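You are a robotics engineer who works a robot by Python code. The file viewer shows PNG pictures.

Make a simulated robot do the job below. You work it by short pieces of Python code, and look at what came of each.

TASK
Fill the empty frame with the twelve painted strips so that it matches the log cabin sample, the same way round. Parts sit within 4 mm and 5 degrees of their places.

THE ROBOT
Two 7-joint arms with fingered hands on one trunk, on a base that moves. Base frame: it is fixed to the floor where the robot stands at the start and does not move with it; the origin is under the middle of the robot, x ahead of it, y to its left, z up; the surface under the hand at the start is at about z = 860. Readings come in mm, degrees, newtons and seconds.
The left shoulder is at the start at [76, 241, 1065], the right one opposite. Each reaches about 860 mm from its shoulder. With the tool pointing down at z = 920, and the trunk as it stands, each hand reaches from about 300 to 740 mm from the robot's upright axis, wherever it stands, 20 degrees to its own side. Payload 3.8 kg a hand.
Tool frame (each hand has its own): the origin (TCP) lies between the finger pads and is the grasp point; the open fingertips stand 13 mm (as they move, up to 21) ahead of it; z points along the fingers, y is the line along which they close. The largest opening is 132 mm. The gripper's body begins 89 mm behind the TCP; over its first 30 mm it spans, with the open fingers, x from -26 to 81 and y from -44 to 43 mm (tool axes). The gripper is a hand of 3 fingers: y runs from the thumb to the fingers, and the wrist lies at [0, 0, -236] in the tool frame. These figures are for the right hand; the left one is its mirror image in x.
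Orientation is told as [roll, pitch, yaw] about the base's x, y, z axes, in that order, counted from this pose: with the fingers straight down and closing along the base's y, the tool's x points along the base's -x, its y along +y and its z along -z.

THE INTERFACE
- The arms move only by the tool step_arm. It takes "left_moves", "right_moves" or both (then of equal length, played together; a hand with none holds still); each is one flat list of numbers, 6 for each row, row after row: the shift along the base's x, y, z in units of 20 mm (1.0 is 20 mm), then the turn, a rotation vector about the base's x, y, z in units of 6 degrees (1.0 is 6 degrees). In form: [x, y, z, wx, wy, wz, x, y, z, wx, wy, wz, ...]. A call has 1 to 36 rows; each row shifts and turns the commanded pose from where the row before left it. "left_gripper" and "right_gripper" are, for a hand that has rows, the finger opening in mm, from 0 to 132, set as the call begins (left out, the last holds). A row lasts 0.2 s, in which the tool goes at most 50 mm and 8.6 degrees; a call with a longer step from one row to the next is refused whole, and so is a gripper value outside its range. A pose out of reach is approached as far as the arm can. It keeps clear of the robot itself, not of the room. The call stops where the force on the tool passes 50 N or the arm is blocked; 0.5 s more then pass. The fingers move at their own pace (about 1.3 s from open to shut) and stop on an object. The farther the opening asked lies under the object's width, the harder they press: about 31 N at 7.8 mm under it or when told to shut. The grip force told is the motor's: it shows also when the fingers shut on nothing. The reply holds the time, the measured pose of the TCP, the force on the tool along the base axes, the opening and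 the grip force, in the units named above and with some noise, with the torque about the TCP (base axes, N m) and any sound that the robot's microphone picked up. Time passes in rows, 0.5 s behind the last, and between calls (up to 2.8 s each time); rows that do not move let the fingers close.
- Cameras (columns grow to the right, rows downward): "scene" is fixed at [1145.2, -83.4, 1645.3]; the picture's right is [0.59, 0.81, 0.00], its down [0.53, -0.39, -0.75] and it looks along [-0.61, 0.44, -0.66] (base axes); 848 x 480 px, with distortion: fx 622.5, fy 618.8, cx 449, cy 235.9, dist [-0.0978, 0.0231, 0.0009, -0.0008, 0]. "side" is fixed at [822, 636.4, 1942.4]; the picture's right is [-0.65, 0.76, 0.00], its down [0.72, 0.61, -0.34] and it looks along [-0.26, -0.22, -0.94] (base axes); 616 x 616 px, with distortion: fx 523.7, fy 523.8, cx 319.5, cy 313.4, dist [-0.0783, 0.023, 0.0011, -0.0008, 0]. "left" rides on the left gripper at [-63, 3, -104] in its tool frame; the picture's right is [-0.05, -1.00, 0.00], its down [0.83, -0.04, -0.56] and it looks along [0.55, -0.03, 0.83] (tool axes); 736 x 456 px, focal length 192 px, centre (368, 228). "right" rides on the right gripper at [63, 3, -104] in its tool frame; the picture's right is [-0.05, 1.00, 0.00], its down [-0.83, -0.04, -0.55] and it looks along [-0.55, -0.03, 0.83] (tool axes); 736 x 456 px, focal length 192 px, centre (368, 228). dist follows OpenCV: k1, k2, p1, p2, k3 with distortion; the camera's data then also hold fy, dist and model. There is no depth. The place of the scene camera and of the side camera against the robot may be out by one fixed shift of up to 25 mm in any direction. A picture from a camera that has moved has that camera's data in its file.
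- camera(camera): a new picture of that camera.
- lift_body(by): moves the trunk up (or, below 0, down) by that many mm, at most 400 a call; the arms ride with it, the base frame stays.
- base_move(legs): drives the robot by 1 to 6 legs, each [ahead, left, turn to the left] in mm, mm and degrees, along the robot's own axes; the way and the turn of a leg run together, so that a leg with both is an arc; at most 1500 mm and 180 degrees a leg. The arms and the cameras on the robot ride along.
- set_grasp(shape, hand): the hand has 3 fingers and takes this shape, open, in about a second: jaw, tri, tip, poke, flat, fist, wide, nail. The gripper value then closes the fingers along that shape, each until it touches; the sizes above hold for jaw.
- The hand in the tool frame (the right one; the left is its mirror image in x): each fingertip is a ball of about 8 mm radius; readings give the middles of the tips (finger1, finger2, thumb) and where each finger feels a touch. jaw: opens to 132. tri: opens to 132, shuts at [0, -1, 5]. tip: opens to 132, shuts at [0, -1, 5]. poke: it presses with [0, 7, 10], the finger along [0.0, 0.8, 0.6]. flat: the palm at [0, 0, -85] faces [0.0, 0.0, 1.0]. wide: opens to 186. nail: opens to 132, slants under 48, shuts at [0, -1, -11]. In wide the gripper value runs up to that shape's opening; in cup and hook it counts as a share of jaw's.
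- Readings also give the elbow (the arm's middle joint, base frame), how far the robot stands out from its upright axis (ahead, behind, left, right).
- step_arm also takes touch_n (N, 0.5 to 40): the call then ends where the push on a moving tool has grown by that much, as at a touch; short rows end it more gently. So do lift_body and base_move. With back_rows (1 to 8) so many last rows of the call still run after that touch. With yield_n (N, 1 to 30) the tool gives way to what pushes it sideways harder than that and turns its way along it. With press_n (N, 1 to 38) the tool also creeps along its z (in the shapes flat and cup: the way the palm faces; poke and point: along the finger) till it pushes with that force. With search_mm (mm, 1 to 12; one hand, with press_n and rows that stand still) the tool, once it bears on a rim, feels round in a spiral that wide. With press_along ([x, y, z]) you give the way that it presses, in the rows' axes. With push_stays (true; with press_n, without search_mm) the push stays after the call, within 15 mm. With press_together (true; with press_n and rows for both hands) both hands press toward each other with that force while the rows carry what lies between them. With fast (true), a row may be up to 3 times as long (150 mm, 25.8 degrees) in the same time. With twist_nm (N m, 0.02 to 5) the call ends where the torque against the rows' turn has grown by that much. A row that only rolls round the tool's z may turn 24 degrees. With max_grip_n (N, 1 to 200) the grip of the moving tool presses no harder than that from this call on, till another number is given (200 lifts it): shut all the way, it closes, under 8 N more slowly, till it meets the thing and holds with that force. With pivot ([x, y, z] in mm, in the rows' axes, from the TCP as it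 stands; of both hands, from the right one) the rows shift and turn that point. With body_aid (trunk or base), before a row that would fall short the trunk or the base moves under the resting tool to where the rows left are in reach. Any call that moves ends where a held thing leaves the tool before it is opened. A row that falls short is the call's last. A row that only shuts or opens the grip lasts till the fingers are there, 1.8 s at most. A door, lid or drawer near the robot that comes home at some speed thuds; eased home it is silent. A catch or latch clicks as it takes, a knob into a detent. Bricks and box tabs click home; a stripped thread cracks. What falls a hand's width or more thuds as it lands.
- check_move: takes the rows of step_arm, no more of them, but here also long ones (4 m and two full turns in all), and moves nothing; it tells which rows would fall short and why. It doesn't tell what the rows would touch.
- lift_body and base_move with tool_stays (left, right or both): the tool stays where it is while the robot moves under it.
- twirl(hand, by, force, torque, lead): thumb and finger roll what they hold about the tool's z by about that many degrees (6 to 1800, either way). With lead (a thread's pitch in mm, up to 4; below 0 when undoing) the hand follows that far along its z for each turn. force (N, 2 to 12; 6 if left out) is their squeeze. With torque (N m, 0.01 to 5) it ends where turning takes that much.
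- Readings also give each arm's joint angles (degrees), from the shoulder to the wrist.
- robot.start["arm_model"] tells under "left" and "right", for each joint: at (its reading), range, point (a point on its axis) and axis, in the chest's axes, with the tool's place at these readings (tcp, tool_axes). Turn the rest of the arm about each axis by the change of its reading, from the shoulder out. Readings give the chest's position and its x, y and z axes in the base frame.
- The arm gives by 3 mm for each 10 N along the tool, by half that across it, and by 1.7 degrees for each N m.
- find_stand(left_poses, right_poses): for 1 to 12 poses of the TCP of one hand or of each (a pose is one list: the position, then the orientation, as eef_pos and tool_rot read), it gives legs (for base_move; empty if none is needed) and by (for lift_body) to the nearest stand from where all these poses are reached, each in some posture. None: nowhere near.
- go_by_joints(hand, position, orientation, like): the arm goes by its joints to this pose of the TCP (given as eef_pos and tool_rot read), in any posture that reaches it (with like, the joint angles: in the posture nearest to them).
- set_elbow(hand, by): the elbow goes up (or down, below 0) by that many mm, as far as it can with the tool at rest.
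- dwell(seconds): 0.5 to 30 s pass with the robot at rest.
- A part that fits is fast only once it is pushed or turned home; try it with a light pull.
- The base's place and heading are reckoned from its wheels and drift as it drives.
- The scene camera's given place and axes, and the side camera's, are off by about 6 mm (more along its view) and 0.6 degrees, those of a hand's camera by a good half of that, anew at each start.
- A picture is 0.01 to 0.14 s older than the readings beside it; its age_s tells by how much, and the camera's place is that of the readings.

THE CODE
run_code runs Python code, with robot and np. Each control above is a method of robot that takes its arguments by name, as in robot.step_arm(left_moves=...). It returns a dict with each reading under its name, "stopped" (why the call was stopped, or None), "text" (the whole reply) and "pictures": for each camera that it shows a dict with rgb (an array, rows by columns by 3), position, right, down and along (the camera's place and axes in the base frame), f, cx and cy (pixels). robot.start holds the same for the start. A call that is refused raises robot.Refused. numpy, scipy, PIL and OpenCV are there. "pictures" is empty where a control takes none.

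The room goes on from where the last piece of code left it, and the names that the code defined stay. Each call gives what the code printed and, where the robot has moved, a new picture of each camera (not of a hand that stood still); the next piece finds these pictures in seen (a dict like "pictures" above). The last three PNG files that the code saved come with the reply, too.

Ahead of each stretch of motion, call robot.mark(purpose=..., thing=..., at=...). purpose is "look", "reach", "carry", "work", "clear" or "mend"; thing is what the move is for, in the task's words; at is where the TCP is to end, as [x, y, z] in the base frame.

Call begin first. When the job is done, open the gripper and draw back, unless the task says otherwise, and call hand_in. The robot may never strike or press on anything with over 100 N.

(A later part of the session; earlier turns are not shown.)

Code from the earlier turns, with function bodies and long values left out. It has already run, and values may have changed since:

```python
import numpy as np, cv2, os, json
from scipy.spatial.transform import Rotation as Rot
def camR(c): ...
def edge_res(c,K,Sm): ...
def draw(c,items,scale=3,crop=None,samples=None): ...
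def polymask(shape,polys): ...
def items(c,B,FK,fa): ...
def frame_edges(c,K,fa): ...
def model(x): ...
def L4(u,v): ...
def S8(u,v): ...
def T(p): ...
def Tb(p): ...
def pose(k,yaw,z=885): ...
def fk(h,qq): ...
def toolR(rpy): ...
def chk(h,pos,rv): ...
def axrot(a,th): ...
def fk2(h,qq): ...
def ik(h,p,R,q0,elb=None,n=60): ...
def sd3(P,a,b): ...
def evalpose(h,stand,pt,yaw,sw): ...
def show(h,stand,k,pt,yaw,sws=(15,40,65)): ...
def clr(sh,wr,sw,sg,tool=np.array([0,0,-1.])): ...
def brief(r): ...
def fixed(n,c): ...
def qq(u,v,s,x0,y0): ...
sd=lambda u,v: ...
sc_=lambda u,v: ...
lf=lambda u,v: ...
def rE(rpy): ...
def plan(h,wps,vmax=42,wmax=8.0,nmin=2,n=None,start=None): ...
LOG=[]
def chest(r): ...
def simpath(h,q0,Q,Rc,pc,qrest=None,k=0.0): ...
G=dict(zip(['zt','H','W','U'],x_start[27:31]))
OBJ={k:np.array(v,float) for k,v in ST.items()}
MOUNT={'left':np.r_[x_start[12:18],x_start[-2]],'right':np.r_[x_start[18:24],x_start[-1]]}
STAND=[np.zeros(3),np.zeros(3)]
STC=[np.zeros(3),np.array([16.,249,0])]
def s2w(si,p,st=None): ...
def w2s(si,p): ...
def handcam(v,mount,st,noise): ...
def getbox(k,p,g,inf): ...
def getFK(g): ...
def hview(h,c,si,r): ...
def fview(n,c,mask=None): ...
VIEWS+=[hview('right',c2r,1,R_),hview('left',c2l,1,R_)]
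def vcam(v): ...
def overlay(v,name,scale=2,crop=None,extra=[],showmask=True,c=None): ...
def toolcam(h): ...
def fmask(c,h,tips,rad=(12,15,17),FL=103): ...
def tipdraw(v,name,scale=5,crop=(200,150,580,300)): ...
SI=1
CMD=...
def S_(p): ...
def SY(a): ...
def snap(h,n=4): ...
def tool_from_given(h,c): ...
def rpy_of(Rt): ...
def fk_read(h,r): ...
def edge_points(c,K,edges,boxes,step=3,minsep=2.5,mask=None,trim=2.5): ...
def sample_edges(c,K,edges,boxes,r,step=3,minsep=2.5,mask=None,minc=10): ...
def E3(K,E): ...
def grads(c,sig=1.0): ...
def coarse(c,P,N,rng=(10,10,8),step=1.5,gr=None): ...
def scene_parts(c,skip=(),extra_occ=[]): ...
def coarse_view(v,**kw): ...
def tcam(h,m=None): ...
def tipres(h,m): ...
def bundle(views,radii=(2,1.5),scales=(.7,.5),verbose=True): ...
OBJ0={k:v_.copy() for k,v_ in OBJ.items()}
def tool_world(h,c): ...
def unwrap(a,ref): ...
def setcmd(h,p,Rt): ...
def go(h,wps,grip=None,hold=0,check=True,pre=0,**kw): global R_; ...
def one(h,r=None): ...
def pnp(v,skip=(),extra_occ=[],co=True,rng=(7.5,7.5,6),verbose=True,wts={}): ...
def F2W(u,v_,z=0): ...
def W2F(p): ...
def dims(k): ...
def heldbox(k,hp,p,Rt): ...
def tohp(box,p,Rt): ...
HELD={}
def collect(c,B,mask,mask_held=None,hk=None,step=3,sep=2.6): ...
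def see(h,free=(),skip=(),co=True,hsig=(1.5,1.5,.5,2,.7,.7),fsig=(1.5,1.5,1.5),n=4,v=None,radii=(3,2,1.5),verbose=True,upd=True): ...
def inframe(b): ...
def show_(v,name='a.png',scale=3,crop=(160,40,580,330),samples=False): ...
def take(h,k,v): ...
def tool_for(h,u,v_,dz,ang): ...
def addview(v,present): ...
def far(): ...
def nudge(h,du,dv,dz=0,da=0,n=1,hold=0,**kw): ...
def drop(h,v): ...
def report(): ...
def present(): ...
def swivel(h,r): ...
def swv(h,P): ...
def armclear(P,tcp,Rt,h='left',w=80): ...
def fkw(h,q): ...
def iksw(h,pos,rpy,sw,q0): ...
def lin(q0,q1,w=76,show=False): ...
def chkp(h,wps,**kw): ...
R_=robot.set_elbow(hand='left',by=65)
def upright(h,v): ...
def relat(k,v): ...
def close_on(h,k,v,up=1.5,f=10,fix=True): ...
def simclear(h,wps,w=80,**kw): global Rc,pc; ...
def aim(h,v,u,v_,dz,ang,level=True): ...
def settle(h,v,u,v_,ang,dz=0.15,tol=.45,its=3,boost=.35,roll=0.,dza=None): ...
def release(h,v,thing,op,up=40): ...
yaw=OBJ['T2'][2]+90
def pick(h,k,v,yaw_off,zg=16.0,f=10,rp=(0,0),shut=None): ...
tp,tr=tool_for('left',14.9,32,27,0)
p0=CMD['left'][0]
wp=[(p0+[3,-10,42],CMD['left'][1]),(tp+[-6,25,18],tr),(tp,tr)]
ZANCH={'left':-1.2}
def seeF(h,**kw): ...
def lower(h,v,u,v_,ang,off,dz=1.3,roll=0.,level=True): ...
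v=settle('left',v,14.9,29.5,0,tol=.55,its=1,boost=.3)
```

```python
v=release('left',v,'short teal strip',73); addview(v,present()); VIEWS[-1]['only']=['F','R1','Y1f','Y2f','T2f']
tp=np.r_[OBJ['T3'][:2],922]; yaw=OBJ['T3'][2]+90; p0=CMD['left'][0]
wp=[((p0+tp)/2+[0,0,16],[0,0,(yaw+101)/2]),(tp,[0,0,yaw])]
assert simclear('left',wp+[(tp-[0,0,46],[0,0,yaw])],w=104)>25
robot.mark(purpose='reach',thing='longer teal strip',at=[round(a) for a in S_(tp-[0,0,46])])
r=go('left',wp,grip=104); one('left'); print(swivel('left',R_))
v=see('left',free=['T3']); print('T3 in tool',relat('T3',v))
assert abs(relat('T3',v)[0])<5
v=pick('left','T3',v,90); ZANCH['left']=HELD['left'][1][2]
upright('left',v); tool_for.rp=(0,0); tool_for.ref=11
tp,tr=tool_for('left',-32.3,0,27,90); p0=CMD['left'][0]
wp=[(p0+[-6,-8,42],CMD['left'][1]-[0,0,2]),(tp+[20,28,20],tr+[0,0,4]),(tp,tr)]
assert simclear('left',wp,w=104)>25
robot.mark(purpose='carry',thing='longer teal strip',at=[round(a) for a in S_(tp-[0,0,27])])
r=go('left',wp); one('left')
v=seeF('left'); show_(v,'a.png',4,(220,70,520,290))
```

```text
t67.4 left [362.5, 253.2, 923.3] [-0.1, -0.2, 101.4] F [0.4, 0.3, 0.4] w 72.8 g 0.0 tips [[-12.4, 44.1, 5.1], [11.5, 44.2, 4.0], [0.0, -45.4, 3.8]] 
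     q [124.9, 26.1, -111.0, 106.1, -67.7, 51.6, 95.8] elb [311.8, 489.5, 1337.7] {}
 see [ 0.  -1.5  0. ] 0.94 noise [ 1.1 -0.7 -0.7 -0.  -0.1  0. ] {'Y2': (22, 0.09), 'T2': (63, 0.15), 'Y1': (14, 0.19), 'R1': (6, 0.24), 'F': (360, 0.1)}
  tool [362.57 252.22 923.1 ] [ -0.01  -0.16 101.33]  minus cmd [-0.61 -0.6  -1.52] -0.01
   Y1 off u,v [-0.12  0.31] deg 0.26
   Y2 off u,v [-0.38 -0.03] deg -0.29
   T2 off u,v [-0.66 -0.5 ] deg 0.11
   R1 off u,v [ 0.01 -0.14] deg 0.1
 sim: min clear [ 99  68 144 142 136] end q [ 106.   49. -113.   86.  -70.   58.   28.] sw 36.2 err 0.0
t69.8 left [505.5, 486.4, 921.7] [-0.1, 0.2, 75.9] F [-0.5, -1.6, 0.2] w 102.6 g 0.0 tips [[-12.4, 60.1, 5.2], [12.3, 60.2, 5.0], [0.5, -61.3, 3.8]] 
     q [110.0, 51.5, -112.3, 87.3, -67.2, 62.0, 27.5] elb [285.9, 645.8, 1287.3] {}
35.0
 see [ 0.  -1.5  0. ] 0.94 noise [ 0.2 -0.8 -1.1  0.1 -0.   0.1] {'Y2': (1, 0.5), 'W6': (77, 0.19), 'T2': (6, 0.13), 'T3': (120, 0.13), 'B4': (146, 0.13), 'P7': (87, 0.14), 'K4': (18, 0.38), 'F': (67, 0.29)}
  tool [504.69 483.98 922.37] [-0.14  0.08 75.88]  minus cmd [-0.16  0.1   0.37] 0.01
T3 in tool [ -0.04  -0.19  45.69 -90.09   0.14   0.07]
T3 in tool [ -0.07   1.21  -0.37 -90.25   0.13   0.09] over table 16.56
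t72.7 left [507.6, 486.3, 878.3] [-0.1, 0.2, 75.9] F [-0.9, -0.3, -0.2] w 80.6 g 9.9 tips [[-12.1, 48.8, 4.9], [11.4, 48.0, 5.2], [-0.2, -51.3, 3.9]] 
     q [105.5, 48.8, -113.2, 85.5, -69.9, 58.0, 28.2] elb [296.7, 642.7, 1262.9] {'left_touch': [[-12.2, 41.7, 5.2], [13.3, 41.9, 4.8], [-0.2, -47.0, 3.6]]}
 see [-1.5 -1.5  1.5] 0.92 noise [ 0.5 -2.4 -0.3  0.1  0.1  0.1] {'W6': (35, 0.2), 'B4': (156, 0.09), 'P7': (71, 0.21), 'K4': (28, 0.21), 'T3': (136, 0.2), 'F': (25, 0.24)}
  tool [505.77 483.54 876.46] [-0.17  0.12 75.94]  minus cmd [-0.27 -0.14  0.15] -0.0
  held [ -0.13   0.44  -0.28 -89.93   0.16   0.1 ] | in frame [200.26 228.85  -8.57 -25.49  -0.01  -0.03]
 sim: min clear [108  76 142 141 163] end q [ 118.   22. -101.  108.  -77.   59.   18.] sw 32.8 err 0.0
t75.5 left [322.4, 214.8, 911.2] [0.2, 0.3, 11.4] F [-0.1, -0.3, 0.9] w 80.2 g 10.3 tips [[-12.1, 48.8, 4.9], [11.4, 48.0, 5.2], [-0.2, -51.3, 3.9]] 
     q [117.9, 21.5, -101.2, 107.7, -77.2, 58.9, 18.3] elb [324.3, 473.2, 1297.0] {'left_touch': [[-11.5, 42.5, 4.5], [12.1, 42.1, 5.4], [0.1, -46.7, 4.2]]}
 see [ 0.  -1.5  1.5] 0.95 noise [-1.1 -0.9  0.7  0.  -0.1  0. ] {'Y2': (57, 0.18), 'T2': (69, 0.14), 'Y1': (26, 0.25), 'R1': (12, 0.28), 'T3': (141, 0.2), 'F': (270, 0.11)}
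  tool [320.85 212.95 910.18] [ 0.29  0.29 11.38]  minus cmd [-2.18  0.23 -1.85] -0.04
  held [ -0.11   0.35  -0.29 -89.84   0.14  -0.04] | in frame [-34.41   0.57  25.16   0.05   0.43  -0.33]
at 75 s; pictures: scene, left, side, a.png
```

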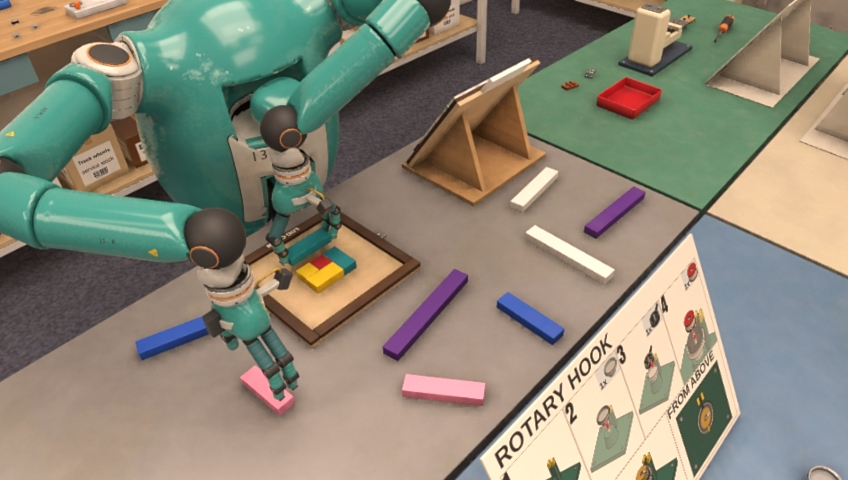

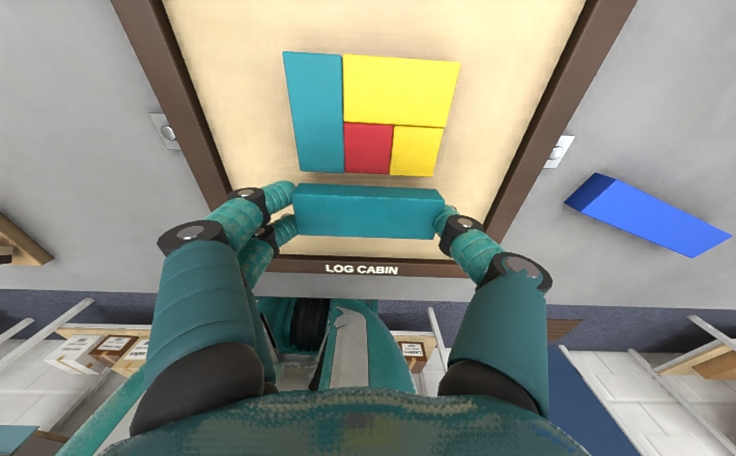

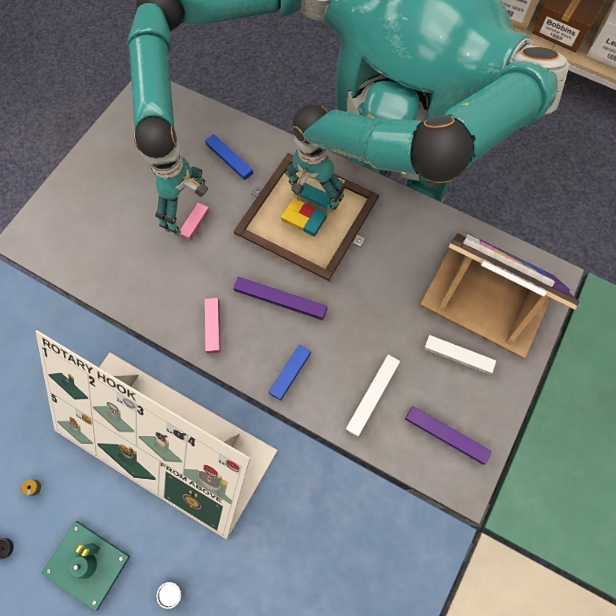

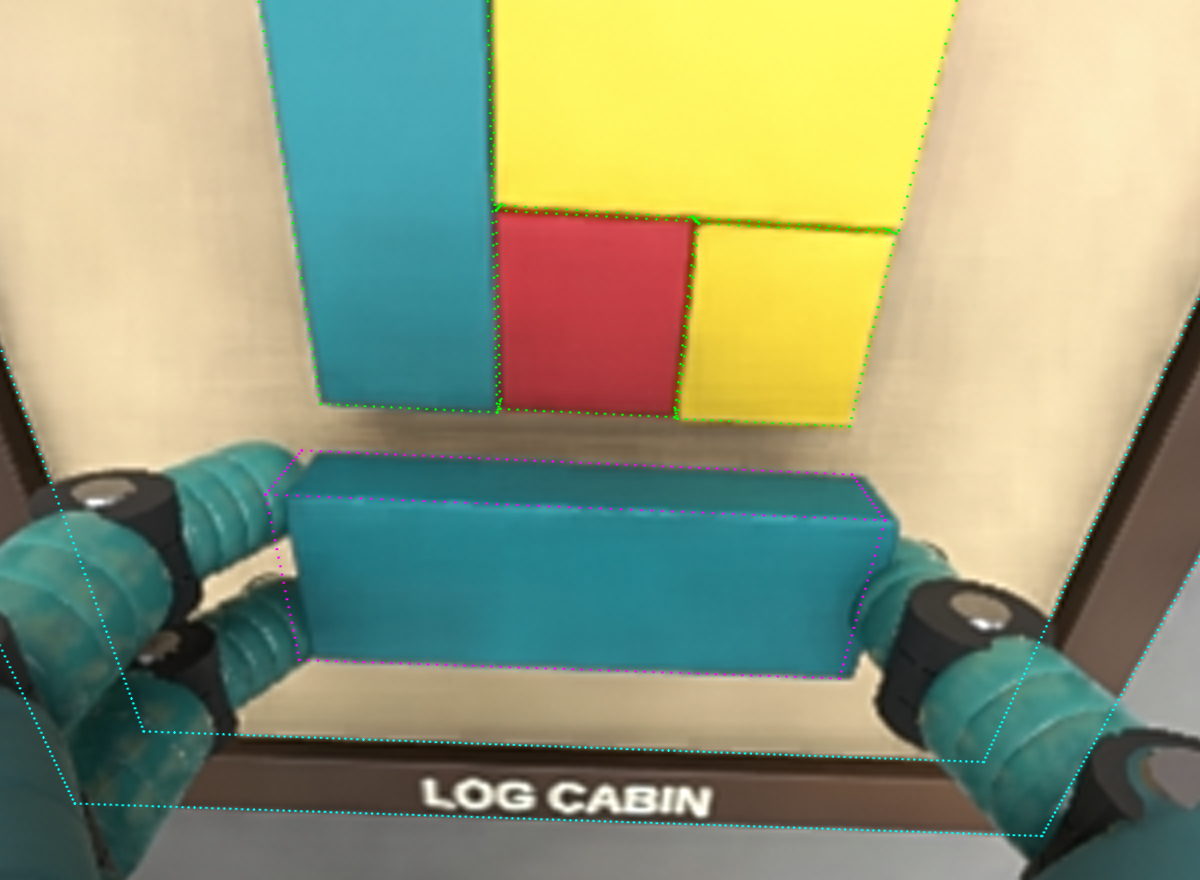

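```python
def touchy(h,n=3):
    ys=[]
    for hh,_,r_ in LOG[::-1]:
        t=r_.get(h+'_touch')
        if hh!=h: continue
        if not t or len(t)!=3 or any(a is None for a in t): break
        ys.append(((t[0][1]+t[1][1])/2+t[2][1])/2)
        if len(ys)>=n: break
    return float(np.mean(ys)) if ys else None
def seeF(h,**kw):
    if h in HELD:
        HELD[h][1][5]=kw.pop('roll',0.); HELD[h][1][2]=ZANCH[h]; ty=touchy(h,2)
        if ty is not None: HELD[h][1][1]=ty
    return see(h,skip=far(),hsig=kw.pop('hsig',(1,.5,.15,1.5,.4,.1)),**kw)
print(touchy('left'))
v=seeF('left',v=v); show_(v,'b.png',4,(220,140,520,290))
v=lower('left',v,-29.6,0,90,(-1.9,0))
v=settle('left',v,-29.6,0,90,tol=.55,its=1,boost=.4); show_(v,'a.png',4,(220,70,520,290))
```

```text
-2.400000000000002
 see [ 0.  -1.5  1.5] 0.95 noise [-1.1 -0.9  0.7  0.  -0.1  0. ] {'Y2': (57, 0.18), 'T2': (69, 0.14), 'Y1': (26, 0.25), 'R1': (12, 0.28), 'T3': (154, 0.21), 'F': (270, 0.11)}
  tool [320.85 212.95 910.18] [ 0.29  0.29 11.38]  minus cmd [-2.18  0.23 -1.85] -0.04
  held [ -0.12  -2.13  -0.3  -89.89   0.18  -0.04] | in frame [-34.4   -1.91  25.16   0.     0.48  -0.33]
t76.9 left [326.8, 217.6, 887.6] [0.2, -0.5, 11.5] F [-0.7, -0.5, 0.5] w 80.2 g 10.1 tips [[-12.1, 48.8, 4.9], [11.4, 48.0, 5.2], [-0.2, -51.3, 3.9]] 
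     q [116.9, 20.0, -104.0, 107.1, -80.0, 56.4, 19.6] elb [328.8, 468.9, 1286.3] {'left_touch': [[-11.9, 42.0, 4.8], [11.7, 42.0, 5.6], [0.3, -47.8, 3.5]]}
 see [ 0.  -1.5  1.5] 0.93 noise [-1.3 -0.8  1.4  0.   0.1 -0.1] {'Y2': (69, 0.21), 'T2': (71, 0.27), 'Y1': (29, 0.34), 'R1': (15, 0.2), 'T3': (109, 0.16), 'F': (269, 0.2)}
  tool [324.12 215.04 887.47] [ 0.22 -0.38 11.54]  minus cmd [ 0.81 -0.36  1.16] 0.17
  held [ -0.2   -2.34  -0.33 -89.93   0.23  -0.02] | in frame [-30.69  -0.72   2.48   0.12   0.44   0.36]
  nudge [ 1.49  1.12 -2.33] -0.12
   F [-0.5, -0.8, -0.5] None
 see [ 1.5 -1.5  0. ] 0.9 noise [-1.7  0.3  1.  -0.  -0.   0. ] {'Y2': (69, 0.18), 'T2': (43, 0.21), 'Y1': (16, 0.15), 'T3': (63, 0.17), 'F': (269, 0.22)}
  tool [324.74 216.22 885.67] [ 0.19 -0.35 11.45]  minus cmd [-0.62 -0.22  0.53] -0.09
  held [  0.05  -2.43  -0.29 -90.06   0.34   0.  ] | in frame [-30.11   0.22   0.64  -0.1    0.52   0.35]
at 78 s; pictures: scene, left, side, b.png, a.png
```

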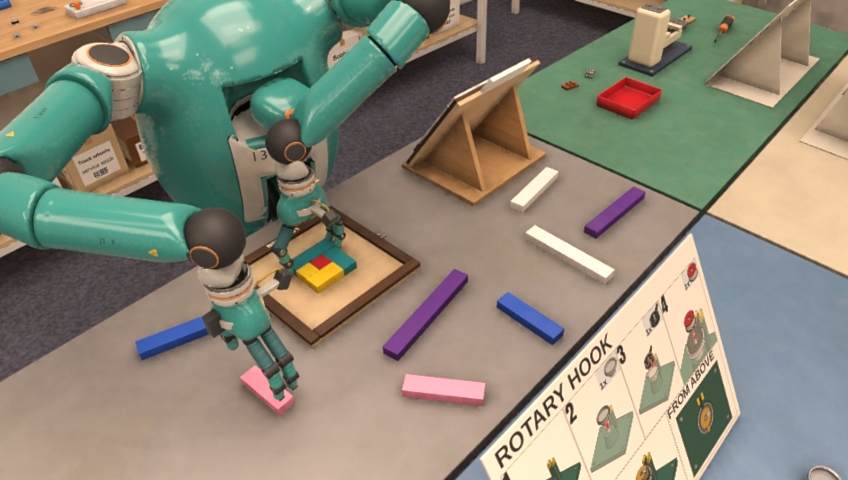

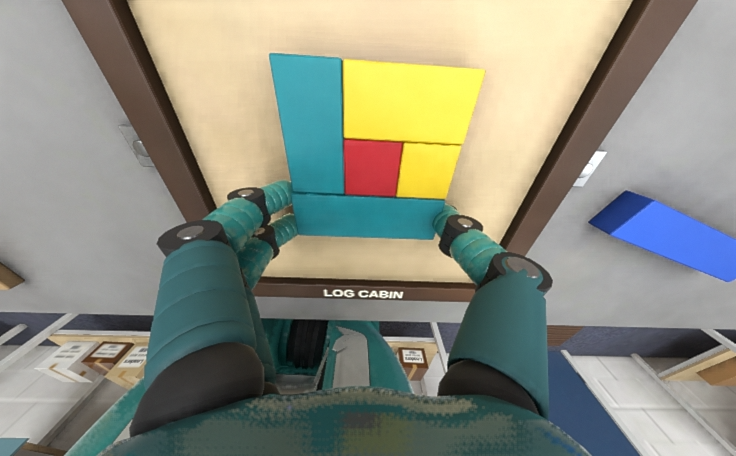

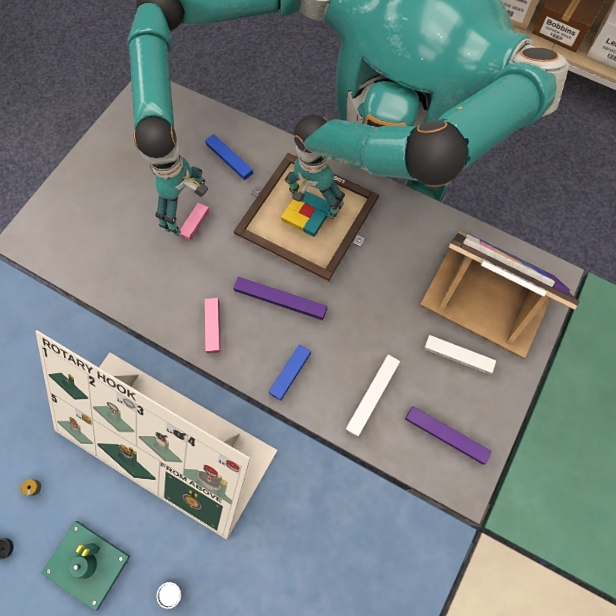

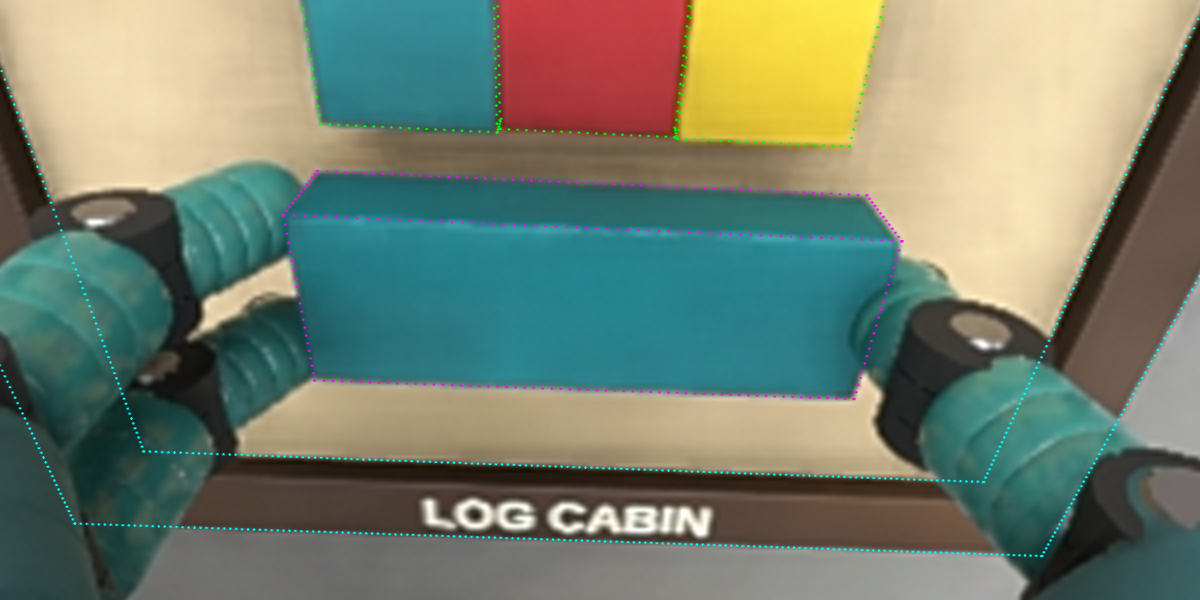

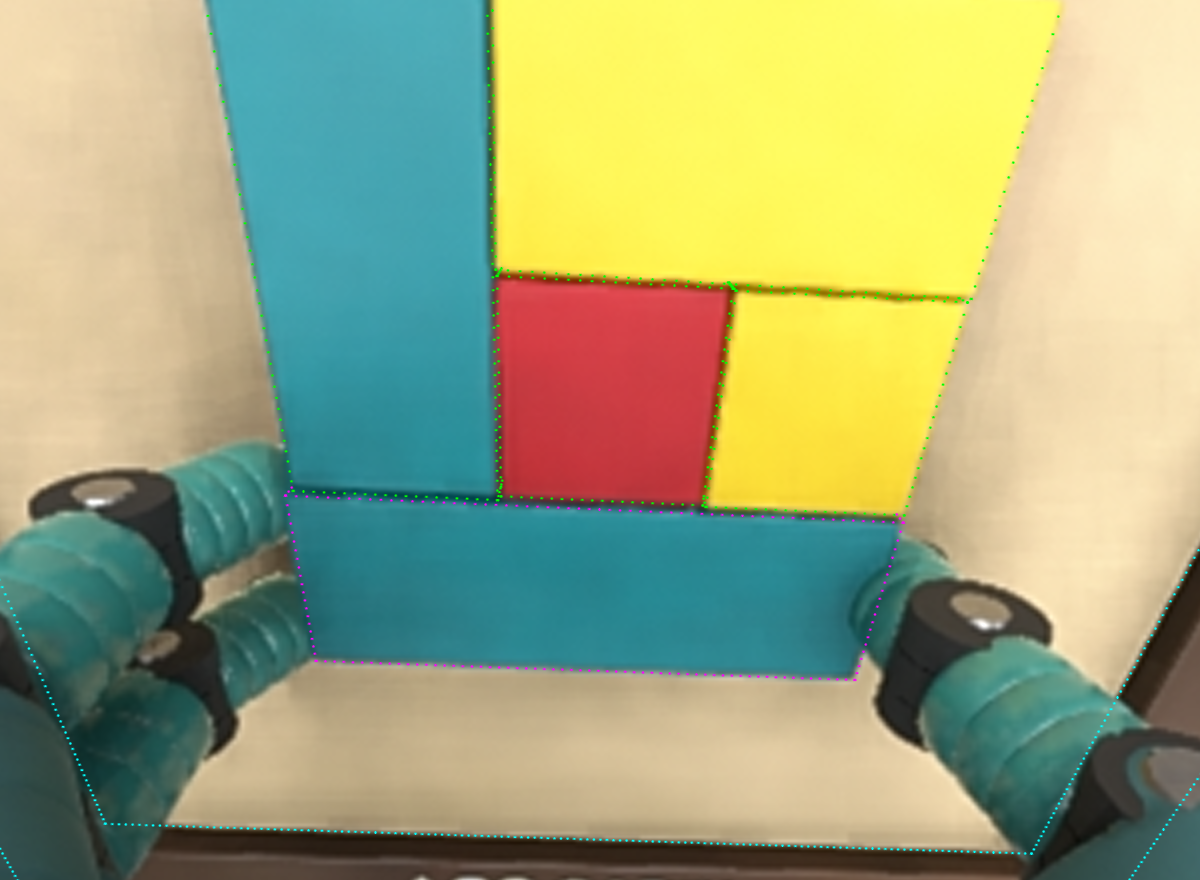

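```python
v=release('left',v,'longer teal strip',103); addview(v,present()); VIEWS[-1]['only']=['F','R1','Y1f','Y2f','T2f','T3f']
tp=Tb([633,307,1000]); p0=CMD['left'][0]
wp=[(p0*.6+tp*.4+[0,0,15],[0,0,50]),(tp,[0,0,108])]
assert simclear('left',wp,w=132)>25
robot.mark(purpose='reach',thing='short blue strip',at=[round(a) for a in S_(tp)])
r=go('left',wp,grip=132); one('left'); print(swivel('left',R_))
v=see('right',free=['K3']); print('K3 in tool',relat('K3',v))
robot.mark(purpose='reach',thing='short pink strip',at=[round(a) for a in S_([*OBJ['K3'][:2],876])])
v=pick('right','K3',v,-90,f=7); ZANCH['right']=HELD['right'][1][2]; show_(v,'b.png',4,(220,140,520,290))
upright('right',v); tool_for.rp=(0,0); tool_for.ref=-78
tp,tr=tool_for('right',0,-62,27,0); p0=CMD['right'][0]
wp=[(p0+[-6,4,45],CMD['right'][1]),(tp+[25,-15,18],tr),(tp,tr)]
robot.mark(purpose='carry',thing='short pink strip',at=[round(a) for a in S_(tp-[0,0,27])])
r=go('right',wp); one('right')
v=seeF('right'); show_(v,'a.png',4,(220,70,520,290))
```

```text
t80.1 left [327.9, 217.6, 925.5] [0.1, -0.5, 11.4] F [-0.9, -0.6, -0.4] w 100.9 g 0.1 tips [[-12.0, 58.8, 5.3], [11.7, 58.1, 4.6], [-0.4, -61.0, 3.7]] 
     q [119.6, 23.0, -100.6, 108.3, -75.9, 59.6, 17.6] elb [325.2, 480.3, 1304.4] {}
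 see [ 0.  -1.5  1.5] 0.92 noise [-0.6 -1.   0.6 -0.  -0.   0. ] {'Y2': (49, 0.15), 'T2': (39, 0.2), 'T3': (52, 0.12), 'Y1': (12, 0.21), 'F': (270, 0.08)}
  tool [325.26 216.24 925.23] [ 0.16 -0.39 11.43]  minus cmd [ 0.52  0.03 -0.44] -0.02
   Y1 off u,v [-0.12  0.31] deg 0.26
   Y2 off u,v [-0.38 -0.03] deg -0.29
   T2 off u,v [-0.66 -0.5 ] deg 0.11
   T3 off u,v [0.22 1.2 ] deg -0.12
   R1 off u,v [ 0.01 -0.14] deg 0.1
 sim: min clear [147 156 204 182 190] end q [ 117.   40. -111.   68.  -56.   72.   53.] sw 37.4 err 0.0
t83.3 left [559.3, 429.1, 999.6] [0.1, 0.2, 108.0] F [-0.7, 0.2, -0.6] w 131.6 g 0.0 tips [[-11.7, 73.1, 5.1], [11.7, 73.8, 4.4], [-0.6, -75.5, 4.3]] 
     q [117.0, 39.8, -111.6, 68.4, -55.6, 72.1, 52.9] elb [310.5, 575.2, 1312.2] {}
37.8
 see [-3.  -1.5 -3. ] 0.88 noise [ 2.2 -0.4 -1.6  0.   0.   0. ] {'K3': (104, 0.12), 'B5': (155, 0.12), 'F': (54, 0.19)}
  tool [542.24  30.67 934.26] [  0.05   0.23 -75.92]  minus cmd [ 2.37  0.71 -0.74] -0.58
K3 in tool [ 1.25 -1.75 57.58 90.48  0.05 -0.23]
K3 in tool [-0.01  0.39 -1.34 90.    0.05 -0.15] over table 15.59
t86.2 right [541.5, 29.9, 877.6] [0.1, 0.2, -75.6] F [0.1, 0.1, -0.5] w 83.9 g 6.9 tips [[12.2, 48.5, 4.9], [-12.2, 49.1, 5.2], [0.0, -53.1, 4.2]] 
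     q [77.4, 63.8, -74.3, 90.9, 88.1, -78.4, 35.5] elb [330.8, -171.4, 1172.4] {'right_touch': [[12.2, 43.0, 4.9], [-11.3, 42.8, 4.1], [0.7, -45.5, 2.9]]}
 see [-3.  -1.5 -1.5] 0.92 noise [ 0.8 -0.1 -0.  -0.   0.   0. ] {'B5': (202, 0.12), 'K3': (149, 0.18)}
  tool [539.66  30.84 875.38] [  0.11   0.13 -75.43]  minus cmd [0.15 0.11 0.03] -0.0
  held [-0.11 -1.65 -1.42 89.51  0.11 -0.15] | in frame [ 141.98 -222.03   -8.51    2.59    0.     -0.02]
t88.3 right [369.3, 158.8, 912.2] [0.0, -0.3, -78.0] F [-0.1, 0.0, -0.3] w 83.6 g 7.1 tips [[12.2, 48.5, 4.9], [-12.2, 49.1, 5.2], [0.0, -53.1, 4.2]] 
     q [83.1, 57.4, -75.4, 126.3, 84.5, -83.8, 80.8] elb [351.8, -137.4, 1181.4] {'right_touch': [[12.1, 42.9, 5.3], [-11.2, 43.0, 4.9], [0.2, -45.1, 3.8]]}
 see [ 0.  -1.5  0. ] 0.93 noise [ 0.5 -1.7 -0.4  0.   0.  -0. ] {'Y2': (45, 0.1), 'T2': (11, 1.49), 'T3': (56, 0.08), 'Y1': (11, 0.21), 'K3': (147, 0.23), 'F': (226, 0.08)}
  tool [367.46 158.47 910.59] [  0.06  -0.2  -77.82]  minus cmd [-1.2  -0.83 -0.29] 0.2
  held [ 0.02 -1.62 -1.48 89.48  0.17 -0.03] | in frame [ -1.31 -62.44  26.76   0.17   0.1   -0.23]
at 88 s; pictures: scene, right, left, side, b.png, a.png
```

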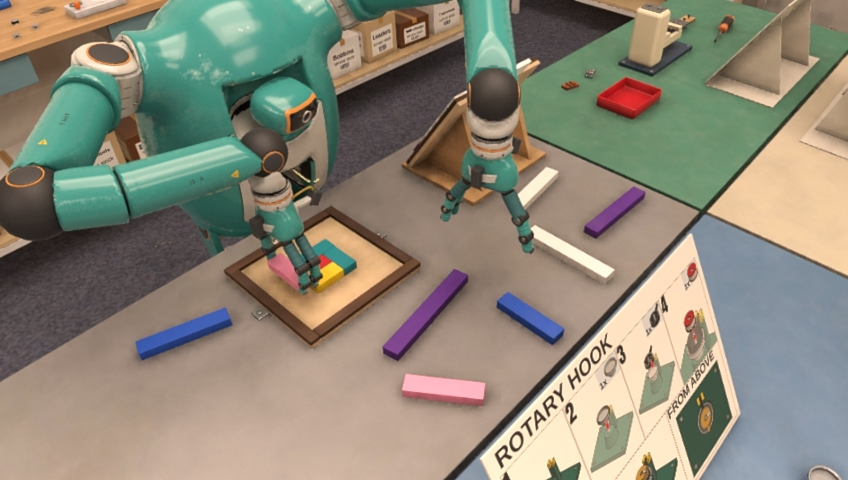

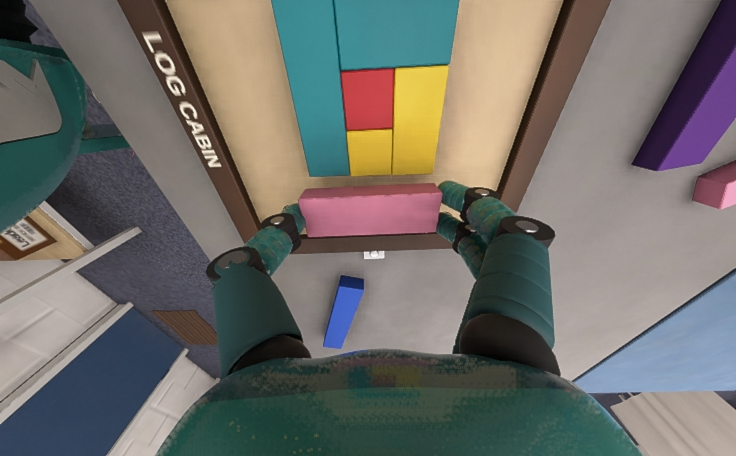

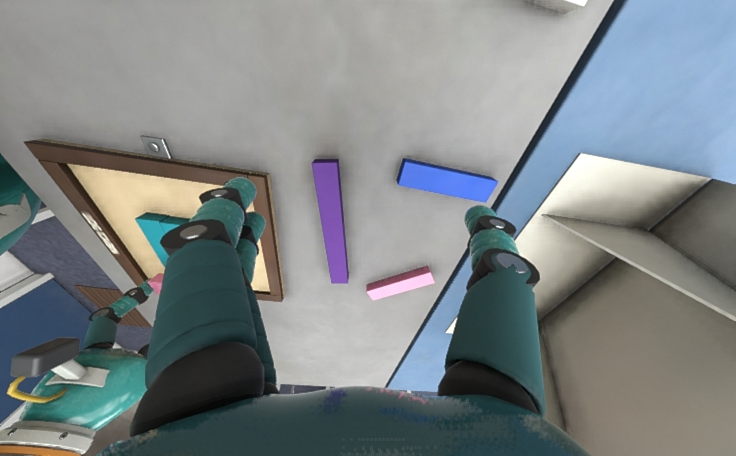

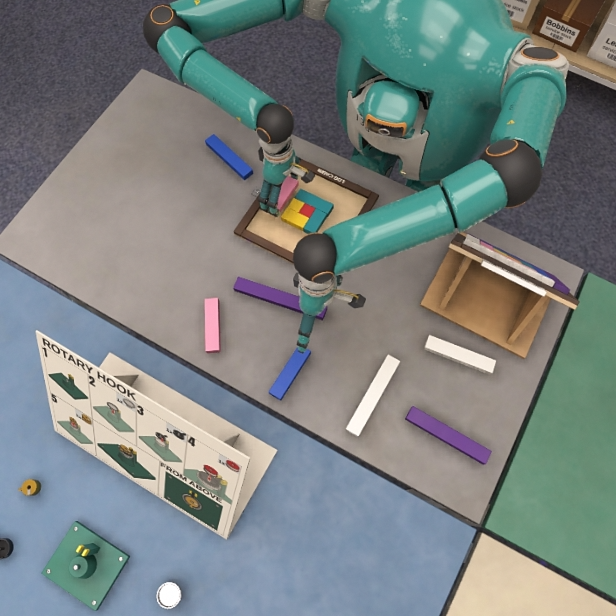

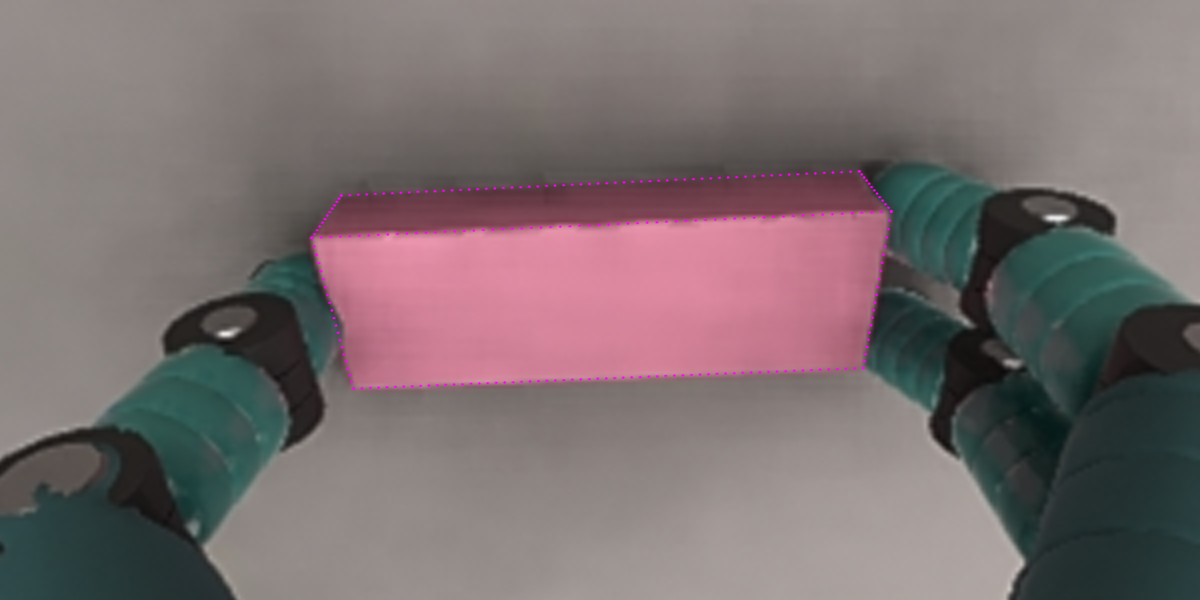

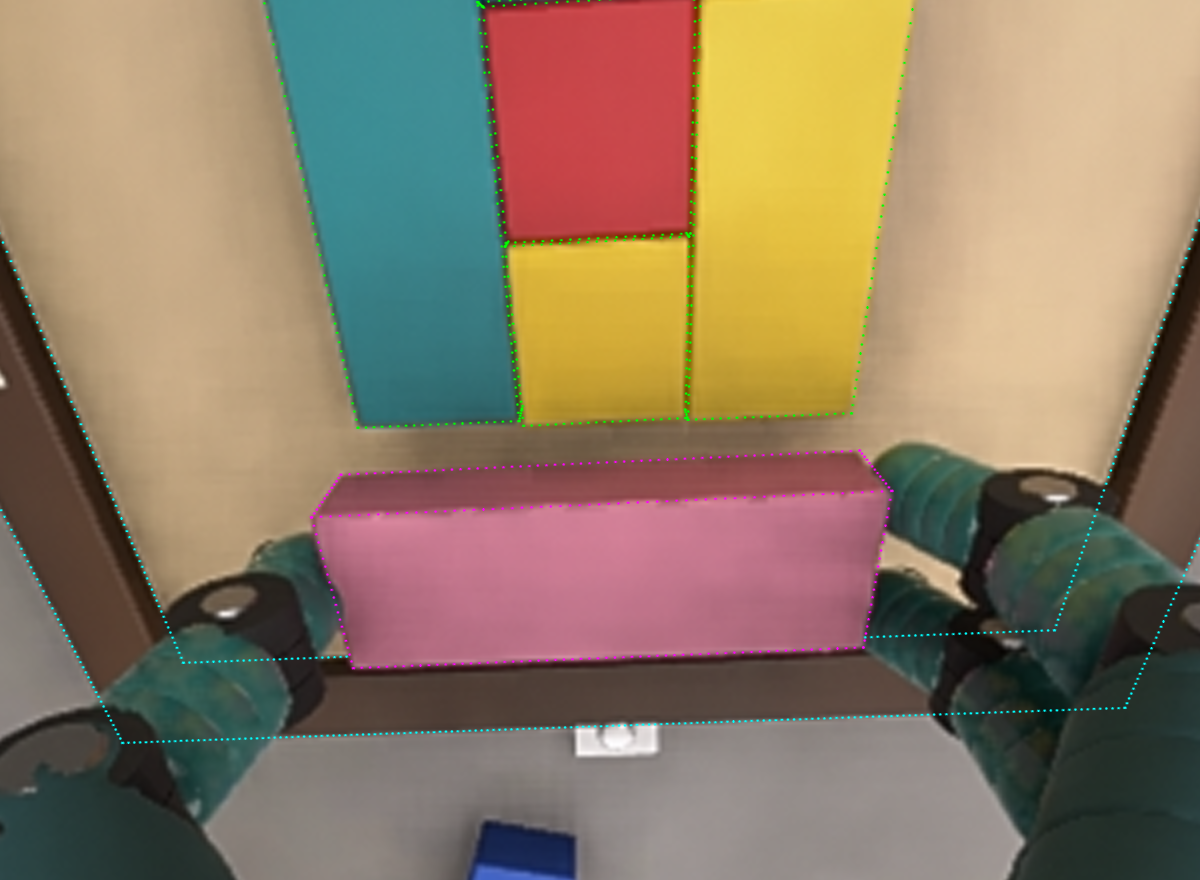

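```python
v=lower('right',v,-0.2,-59.3,0,(0,-1.9))
v=settle('right',v,-0.2,-59.3,0,tol=.55,its=1,boost=.7); show_(v,'a.png',4,(220,70,520,290))
```

```text
t89.6 right [370.5, 162.2, 886.6] [0.0, 0.0, -78.5] F [0.3, 0.2, 0.1] w 83.6 g 7.4 tips [[12.2, 48.5, 4.9], [-12.2, 49.1, 5.2], [0.0, -53.1, 4.2]] 
     q [80.6, 55.8, -77.1, 124.7, 80.9, -82.3, 81.0] elb [354.3, -133.4, 1167.0] {'right_touch': [[11.8, 43.0, 4.7], [-11.1, 42.8, 5.4], [-0.1, -45.8, 3.5]]}
 see [ 0.  -1.5  0. ] 0.97 noise [ 0.4 -1.1 -0.7 -0.  -0.  -0. ] {'Y2': (47, 0.12), 'T2': (2, 1.63), 'T3': (57, 0.06), 'Y1': (14, 0.09), 'K3': (106, 0.13), 'F': (270, 0.17)}
  tool [369.18 160.25 885.1 ] [ -0.03  -0.13 -78.29]  minus cmd [ 0.87  0.34 -0.03] -0.31
  held [ 0.01 -1.7  -1.41 89.38  0.18  0.  ] | in frame [  0.64 -61.05   1.2   -0.41   0.21  -0.13]
  nudge [-1.54  2.45 -1.05] 0.41
   F [-0.4, -2.8, 0.6] None
 see [0. 0. 0.] 0.95 noise [ 0.6  0.1 -0.3 -0.  -0.  -0.1] {'Y2': (35, 0.16), 'T2': (1, 1.03), 'T3': (44, 0.09), 'K3': (60, 0.18), 'F': (270, 0.16)}
  tool [367.33 161.99 883.94] [ -0.06  -0.12 -77.87]  minus cmd [ 0.15 -0.35 -0.11] 0.02
  held [-0.21 -1.77 -1.44 89.26  0.21 -0.  ] | in frame [ -0.88 -59.2    0.08  -0.1    0.27  -0.12]
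at 90 s; pictures: scene, right, side, a.png
```

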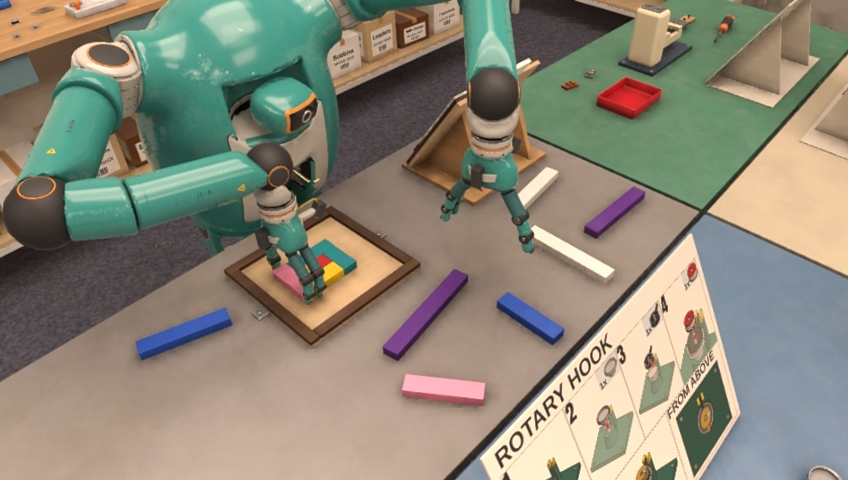

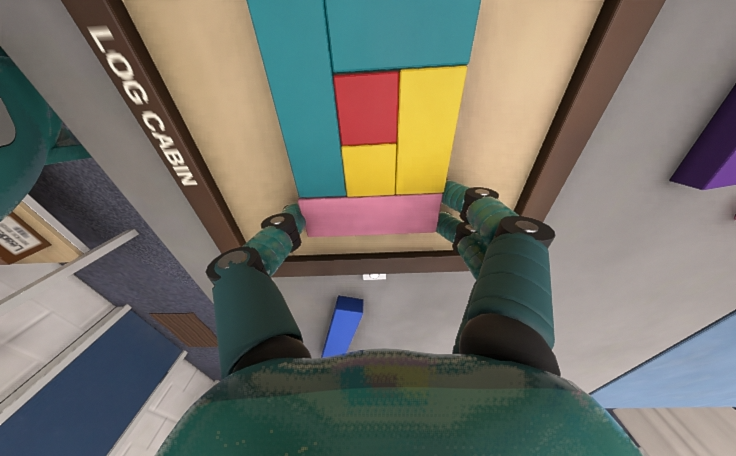

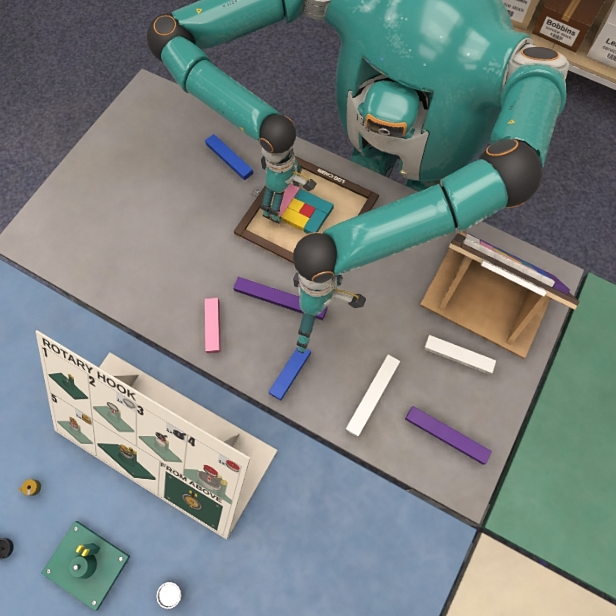

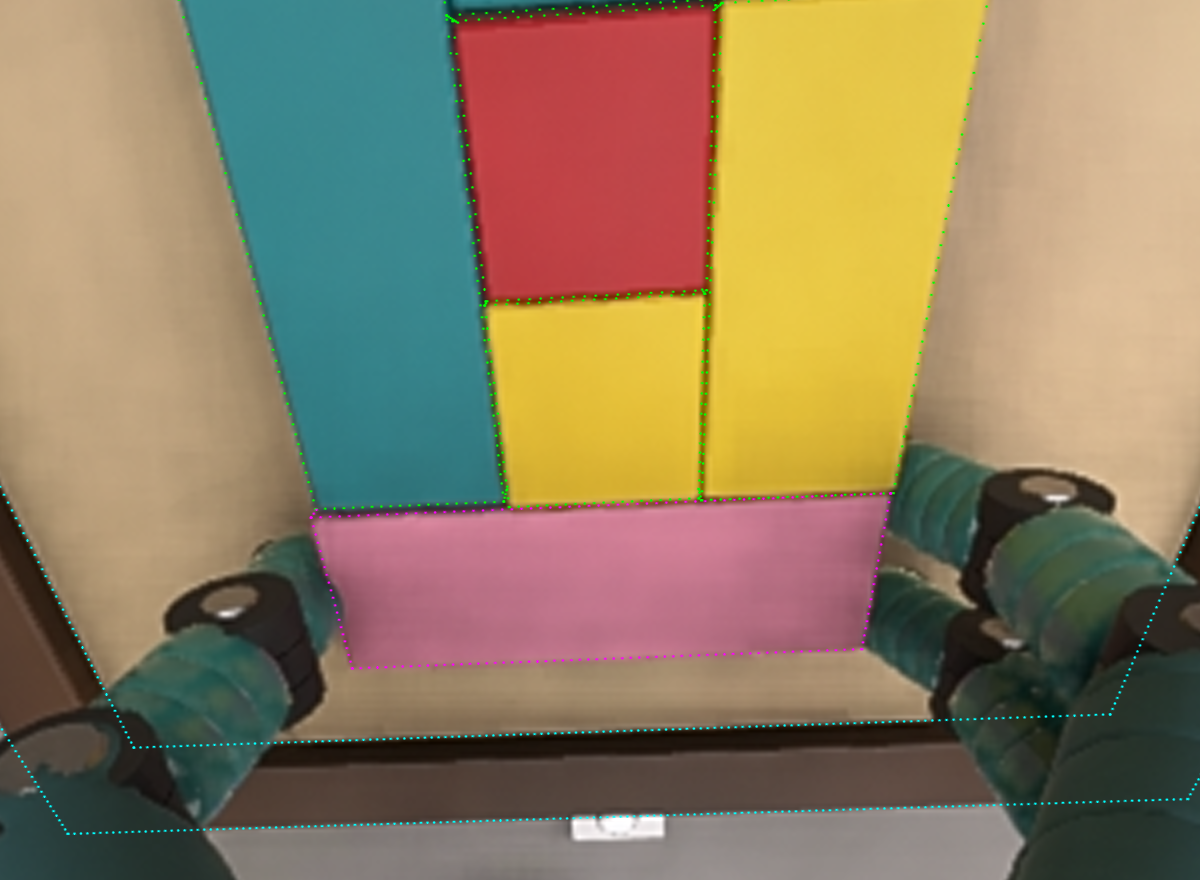

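```python
v=release('right',v,'short pink strip',103,up=45); addview(v,present()); VIEWS[-1]['only']=['F','R1','Y1f','Y2f','T3f','K3f']
def drive(legs):
    global R_,SI
    r0=R_; R_=robot.base_move(legs=legs); print(R_['stopped'],r0['robot x, y, heading'],'->',R_['robot x, y, heading'])
    b0=np.array(r0['robot x, y, heading']); b1=np.array(R_['robot x, y, heading'])
    c=np.array([b1[0],b1[1],0]); cw=s2w(SI,c); old=SI
    STC.append(c); STAND.append(np.array([cw[0]-c[0],cw[1]-c[1],STAND[old][2]])); SI=len(STAND)-1
    for h in CMD:
        e=np.array(R_[h+'_tool_rot'],float); e[2]=unwrap(e[2]+STAND[SI][2],CMD[h][1][2]+b1[2]-b0[2]); CMD[h]=[s2w(SI,R_[h+'_eef_pos']),e]
def register(h,rng=(15,15,4.5),skip=()):
    """put the picture's offset into the stand"""
    v=see(h,co=rng,skip=skip)
    for it in range(2):
        c0=handcam(v,MOUNT[h],STAND[SI],np.zeros(6)); c1=v['cam']
        da=Rot.from_matrix(camR(c1).T@camR(c0)).as_rotvec(degrees=True)[2]; STAND[SI][2]+=da*(1.0)
        c0=handcam(v,MOUNT[h],STAND[SI],np.zeros(6)); STAND[SI][:2]+=(c1['position']-c0['position'])[:2]
        v=see(h,v=v,skip=skip)
    print('stand',STAND[SI].round(2)); return v
robot.mark(purpose='reach',thing='long pink strip',at=[round(a) for a in S_([*OBJ['K4'][:2],876])])
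drive([[0,0,17.7]]); one('right'); one('left')
v=register('right'); show_(v,'a.png',2,None)
```

```text
t92.8 right [368.7, 165.2, 930.4] [0.1, -0.1, -78.1] F [-0.8, -0.1, 0.4] w 101.8 g 0.1 tips [[11.6, 59.3, 5.1], [-10.9, 59.1, 5.5], [0.5, -60.7, 4.2]] 
     q [84.7, 57.1, -73.3, 126.2, 87.3, -85.5, 81.1] elb [358.2, -133.7, 1192.1] {}
 see [0. 0. 0.] 0.92 noise [-0.1  0.4 -0.2  0.2 -0.  -0. ] {'Y2': (28, 0.22), 'T2': (53, 0.49), 'T3': (59, 0.12), 'K3': (48, 0.11), 'F': (269, 0.1)}
  tool [367.39 162.94 929.02] [ -0.03  -0.02 -77.84]  minus cmd [0.06 0.95 0.08] 0.03
   Y1 off u,v [-0.12  0.31] deg 0.26
   Y2 off u,v [-0.38 -0.03] deg -0.29
   T2 off u,v [-0.66 -0.5 ] deg 0.11
   T3 off u,v [0.22 1.2 ] deg -0.12
   K3 off u,v [-0.71  0.69] deg 0.3
   R1 off u,v [ 0.01 -0.14] deg 0.1
None [16.0, 249.3, 6.3] -> [13.4, 251.6, 23.8]
t94.3 right [379.1, 275.7, 930.0] [0.0, -0.1, -60.4] F [0.3, 0.0, 0.0] w 101.8 g 0.0 tips [[11.6, 59.3, 5.1], [-10.9, 59.1, 5.5], [0.5, -60.7, 4.2]] 
     q [84.7, 57.1, -73.4, 126.2, 87.3, -85.6, 81.1] elb [455.2, -12.1, 1190.7] {}
t94.3 left [480.9, 585.5, 1000.6] [0.0, 0.1, 125.5] F [0.9, 0.7, 0.7] w 131.6 g 0.0 tips [[-11.7, 73.1, 5.1], [11.7, 73.8, 4.4], [-0.6, -75.5, 4.3]] 
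     q [116.7, 39.6, -111.6, 68.3, -55.7, 72.0, 52.8] elb [199.3, 649.6, 1312.5] {}
 see [-1.5  0.   0. ] 0.94 noise [ 1.1  0.4  0.  -0.1 -0.1 -0. ] {'Y2': (12, 0.16), 'T2': (44, 0.61), 'T3': (27, 0.15), 'B4': (63, 0.15), 'P7': (137, 0.12), 'K4': (26, 0.31), 'K3': (26, 0.12), 'B5': (4, 0.19), 'F': (344, 0.11)}
  tool [377.45 274.76 929.06] [ -0.08  -0.13 -60.33]  minus cmd [-0.66  1.75 -0.94] -0.01
 see [0. 0. 0.] 0.95 noise [-0.   0.1 -0.2 -0.1 -0.1 -0.1] {'Y2': (12, 0.16), 'T2': (44, 0.61), 'T3': (27, 0.15), 'B4': (63, 0.13), 'P7': (137, 0.12), 'K4': (26, 0.32), 'K3': (26, 0.12), 'B5': (4, 0.19), 'F': (344, 0.11)}
  tool [377.46 274.76 929.06] [ -0.08  -0.12 -60.33]  minus cmd [-0.66  1.75 -0.94] -0.01
 see [0. 0. 0.] 0.95 noise [-0.   0.1 -0.2 -0.1 -0.1 -0.1] {'Y2': (12, 0.16), 'T2': (44, 0.61), 'T3': (27, 0.15), 'B4': (63, 0.13), 'P7': (137, 0.12), 'K4': (26, 0.32), 'K3': (26, 0.12), 'B5': (4, 0.19), 'F': (344, 0.11)}
  tool [377.46 274.76 929.06] [ -0.08  -0.12 -60.33]  minus cmd [-0.66  1.75 -0.94] -0.01
stand [ 0.16 -2.74  0.04]
at 94 s; pictures: scene, right, left, side, a.png
```

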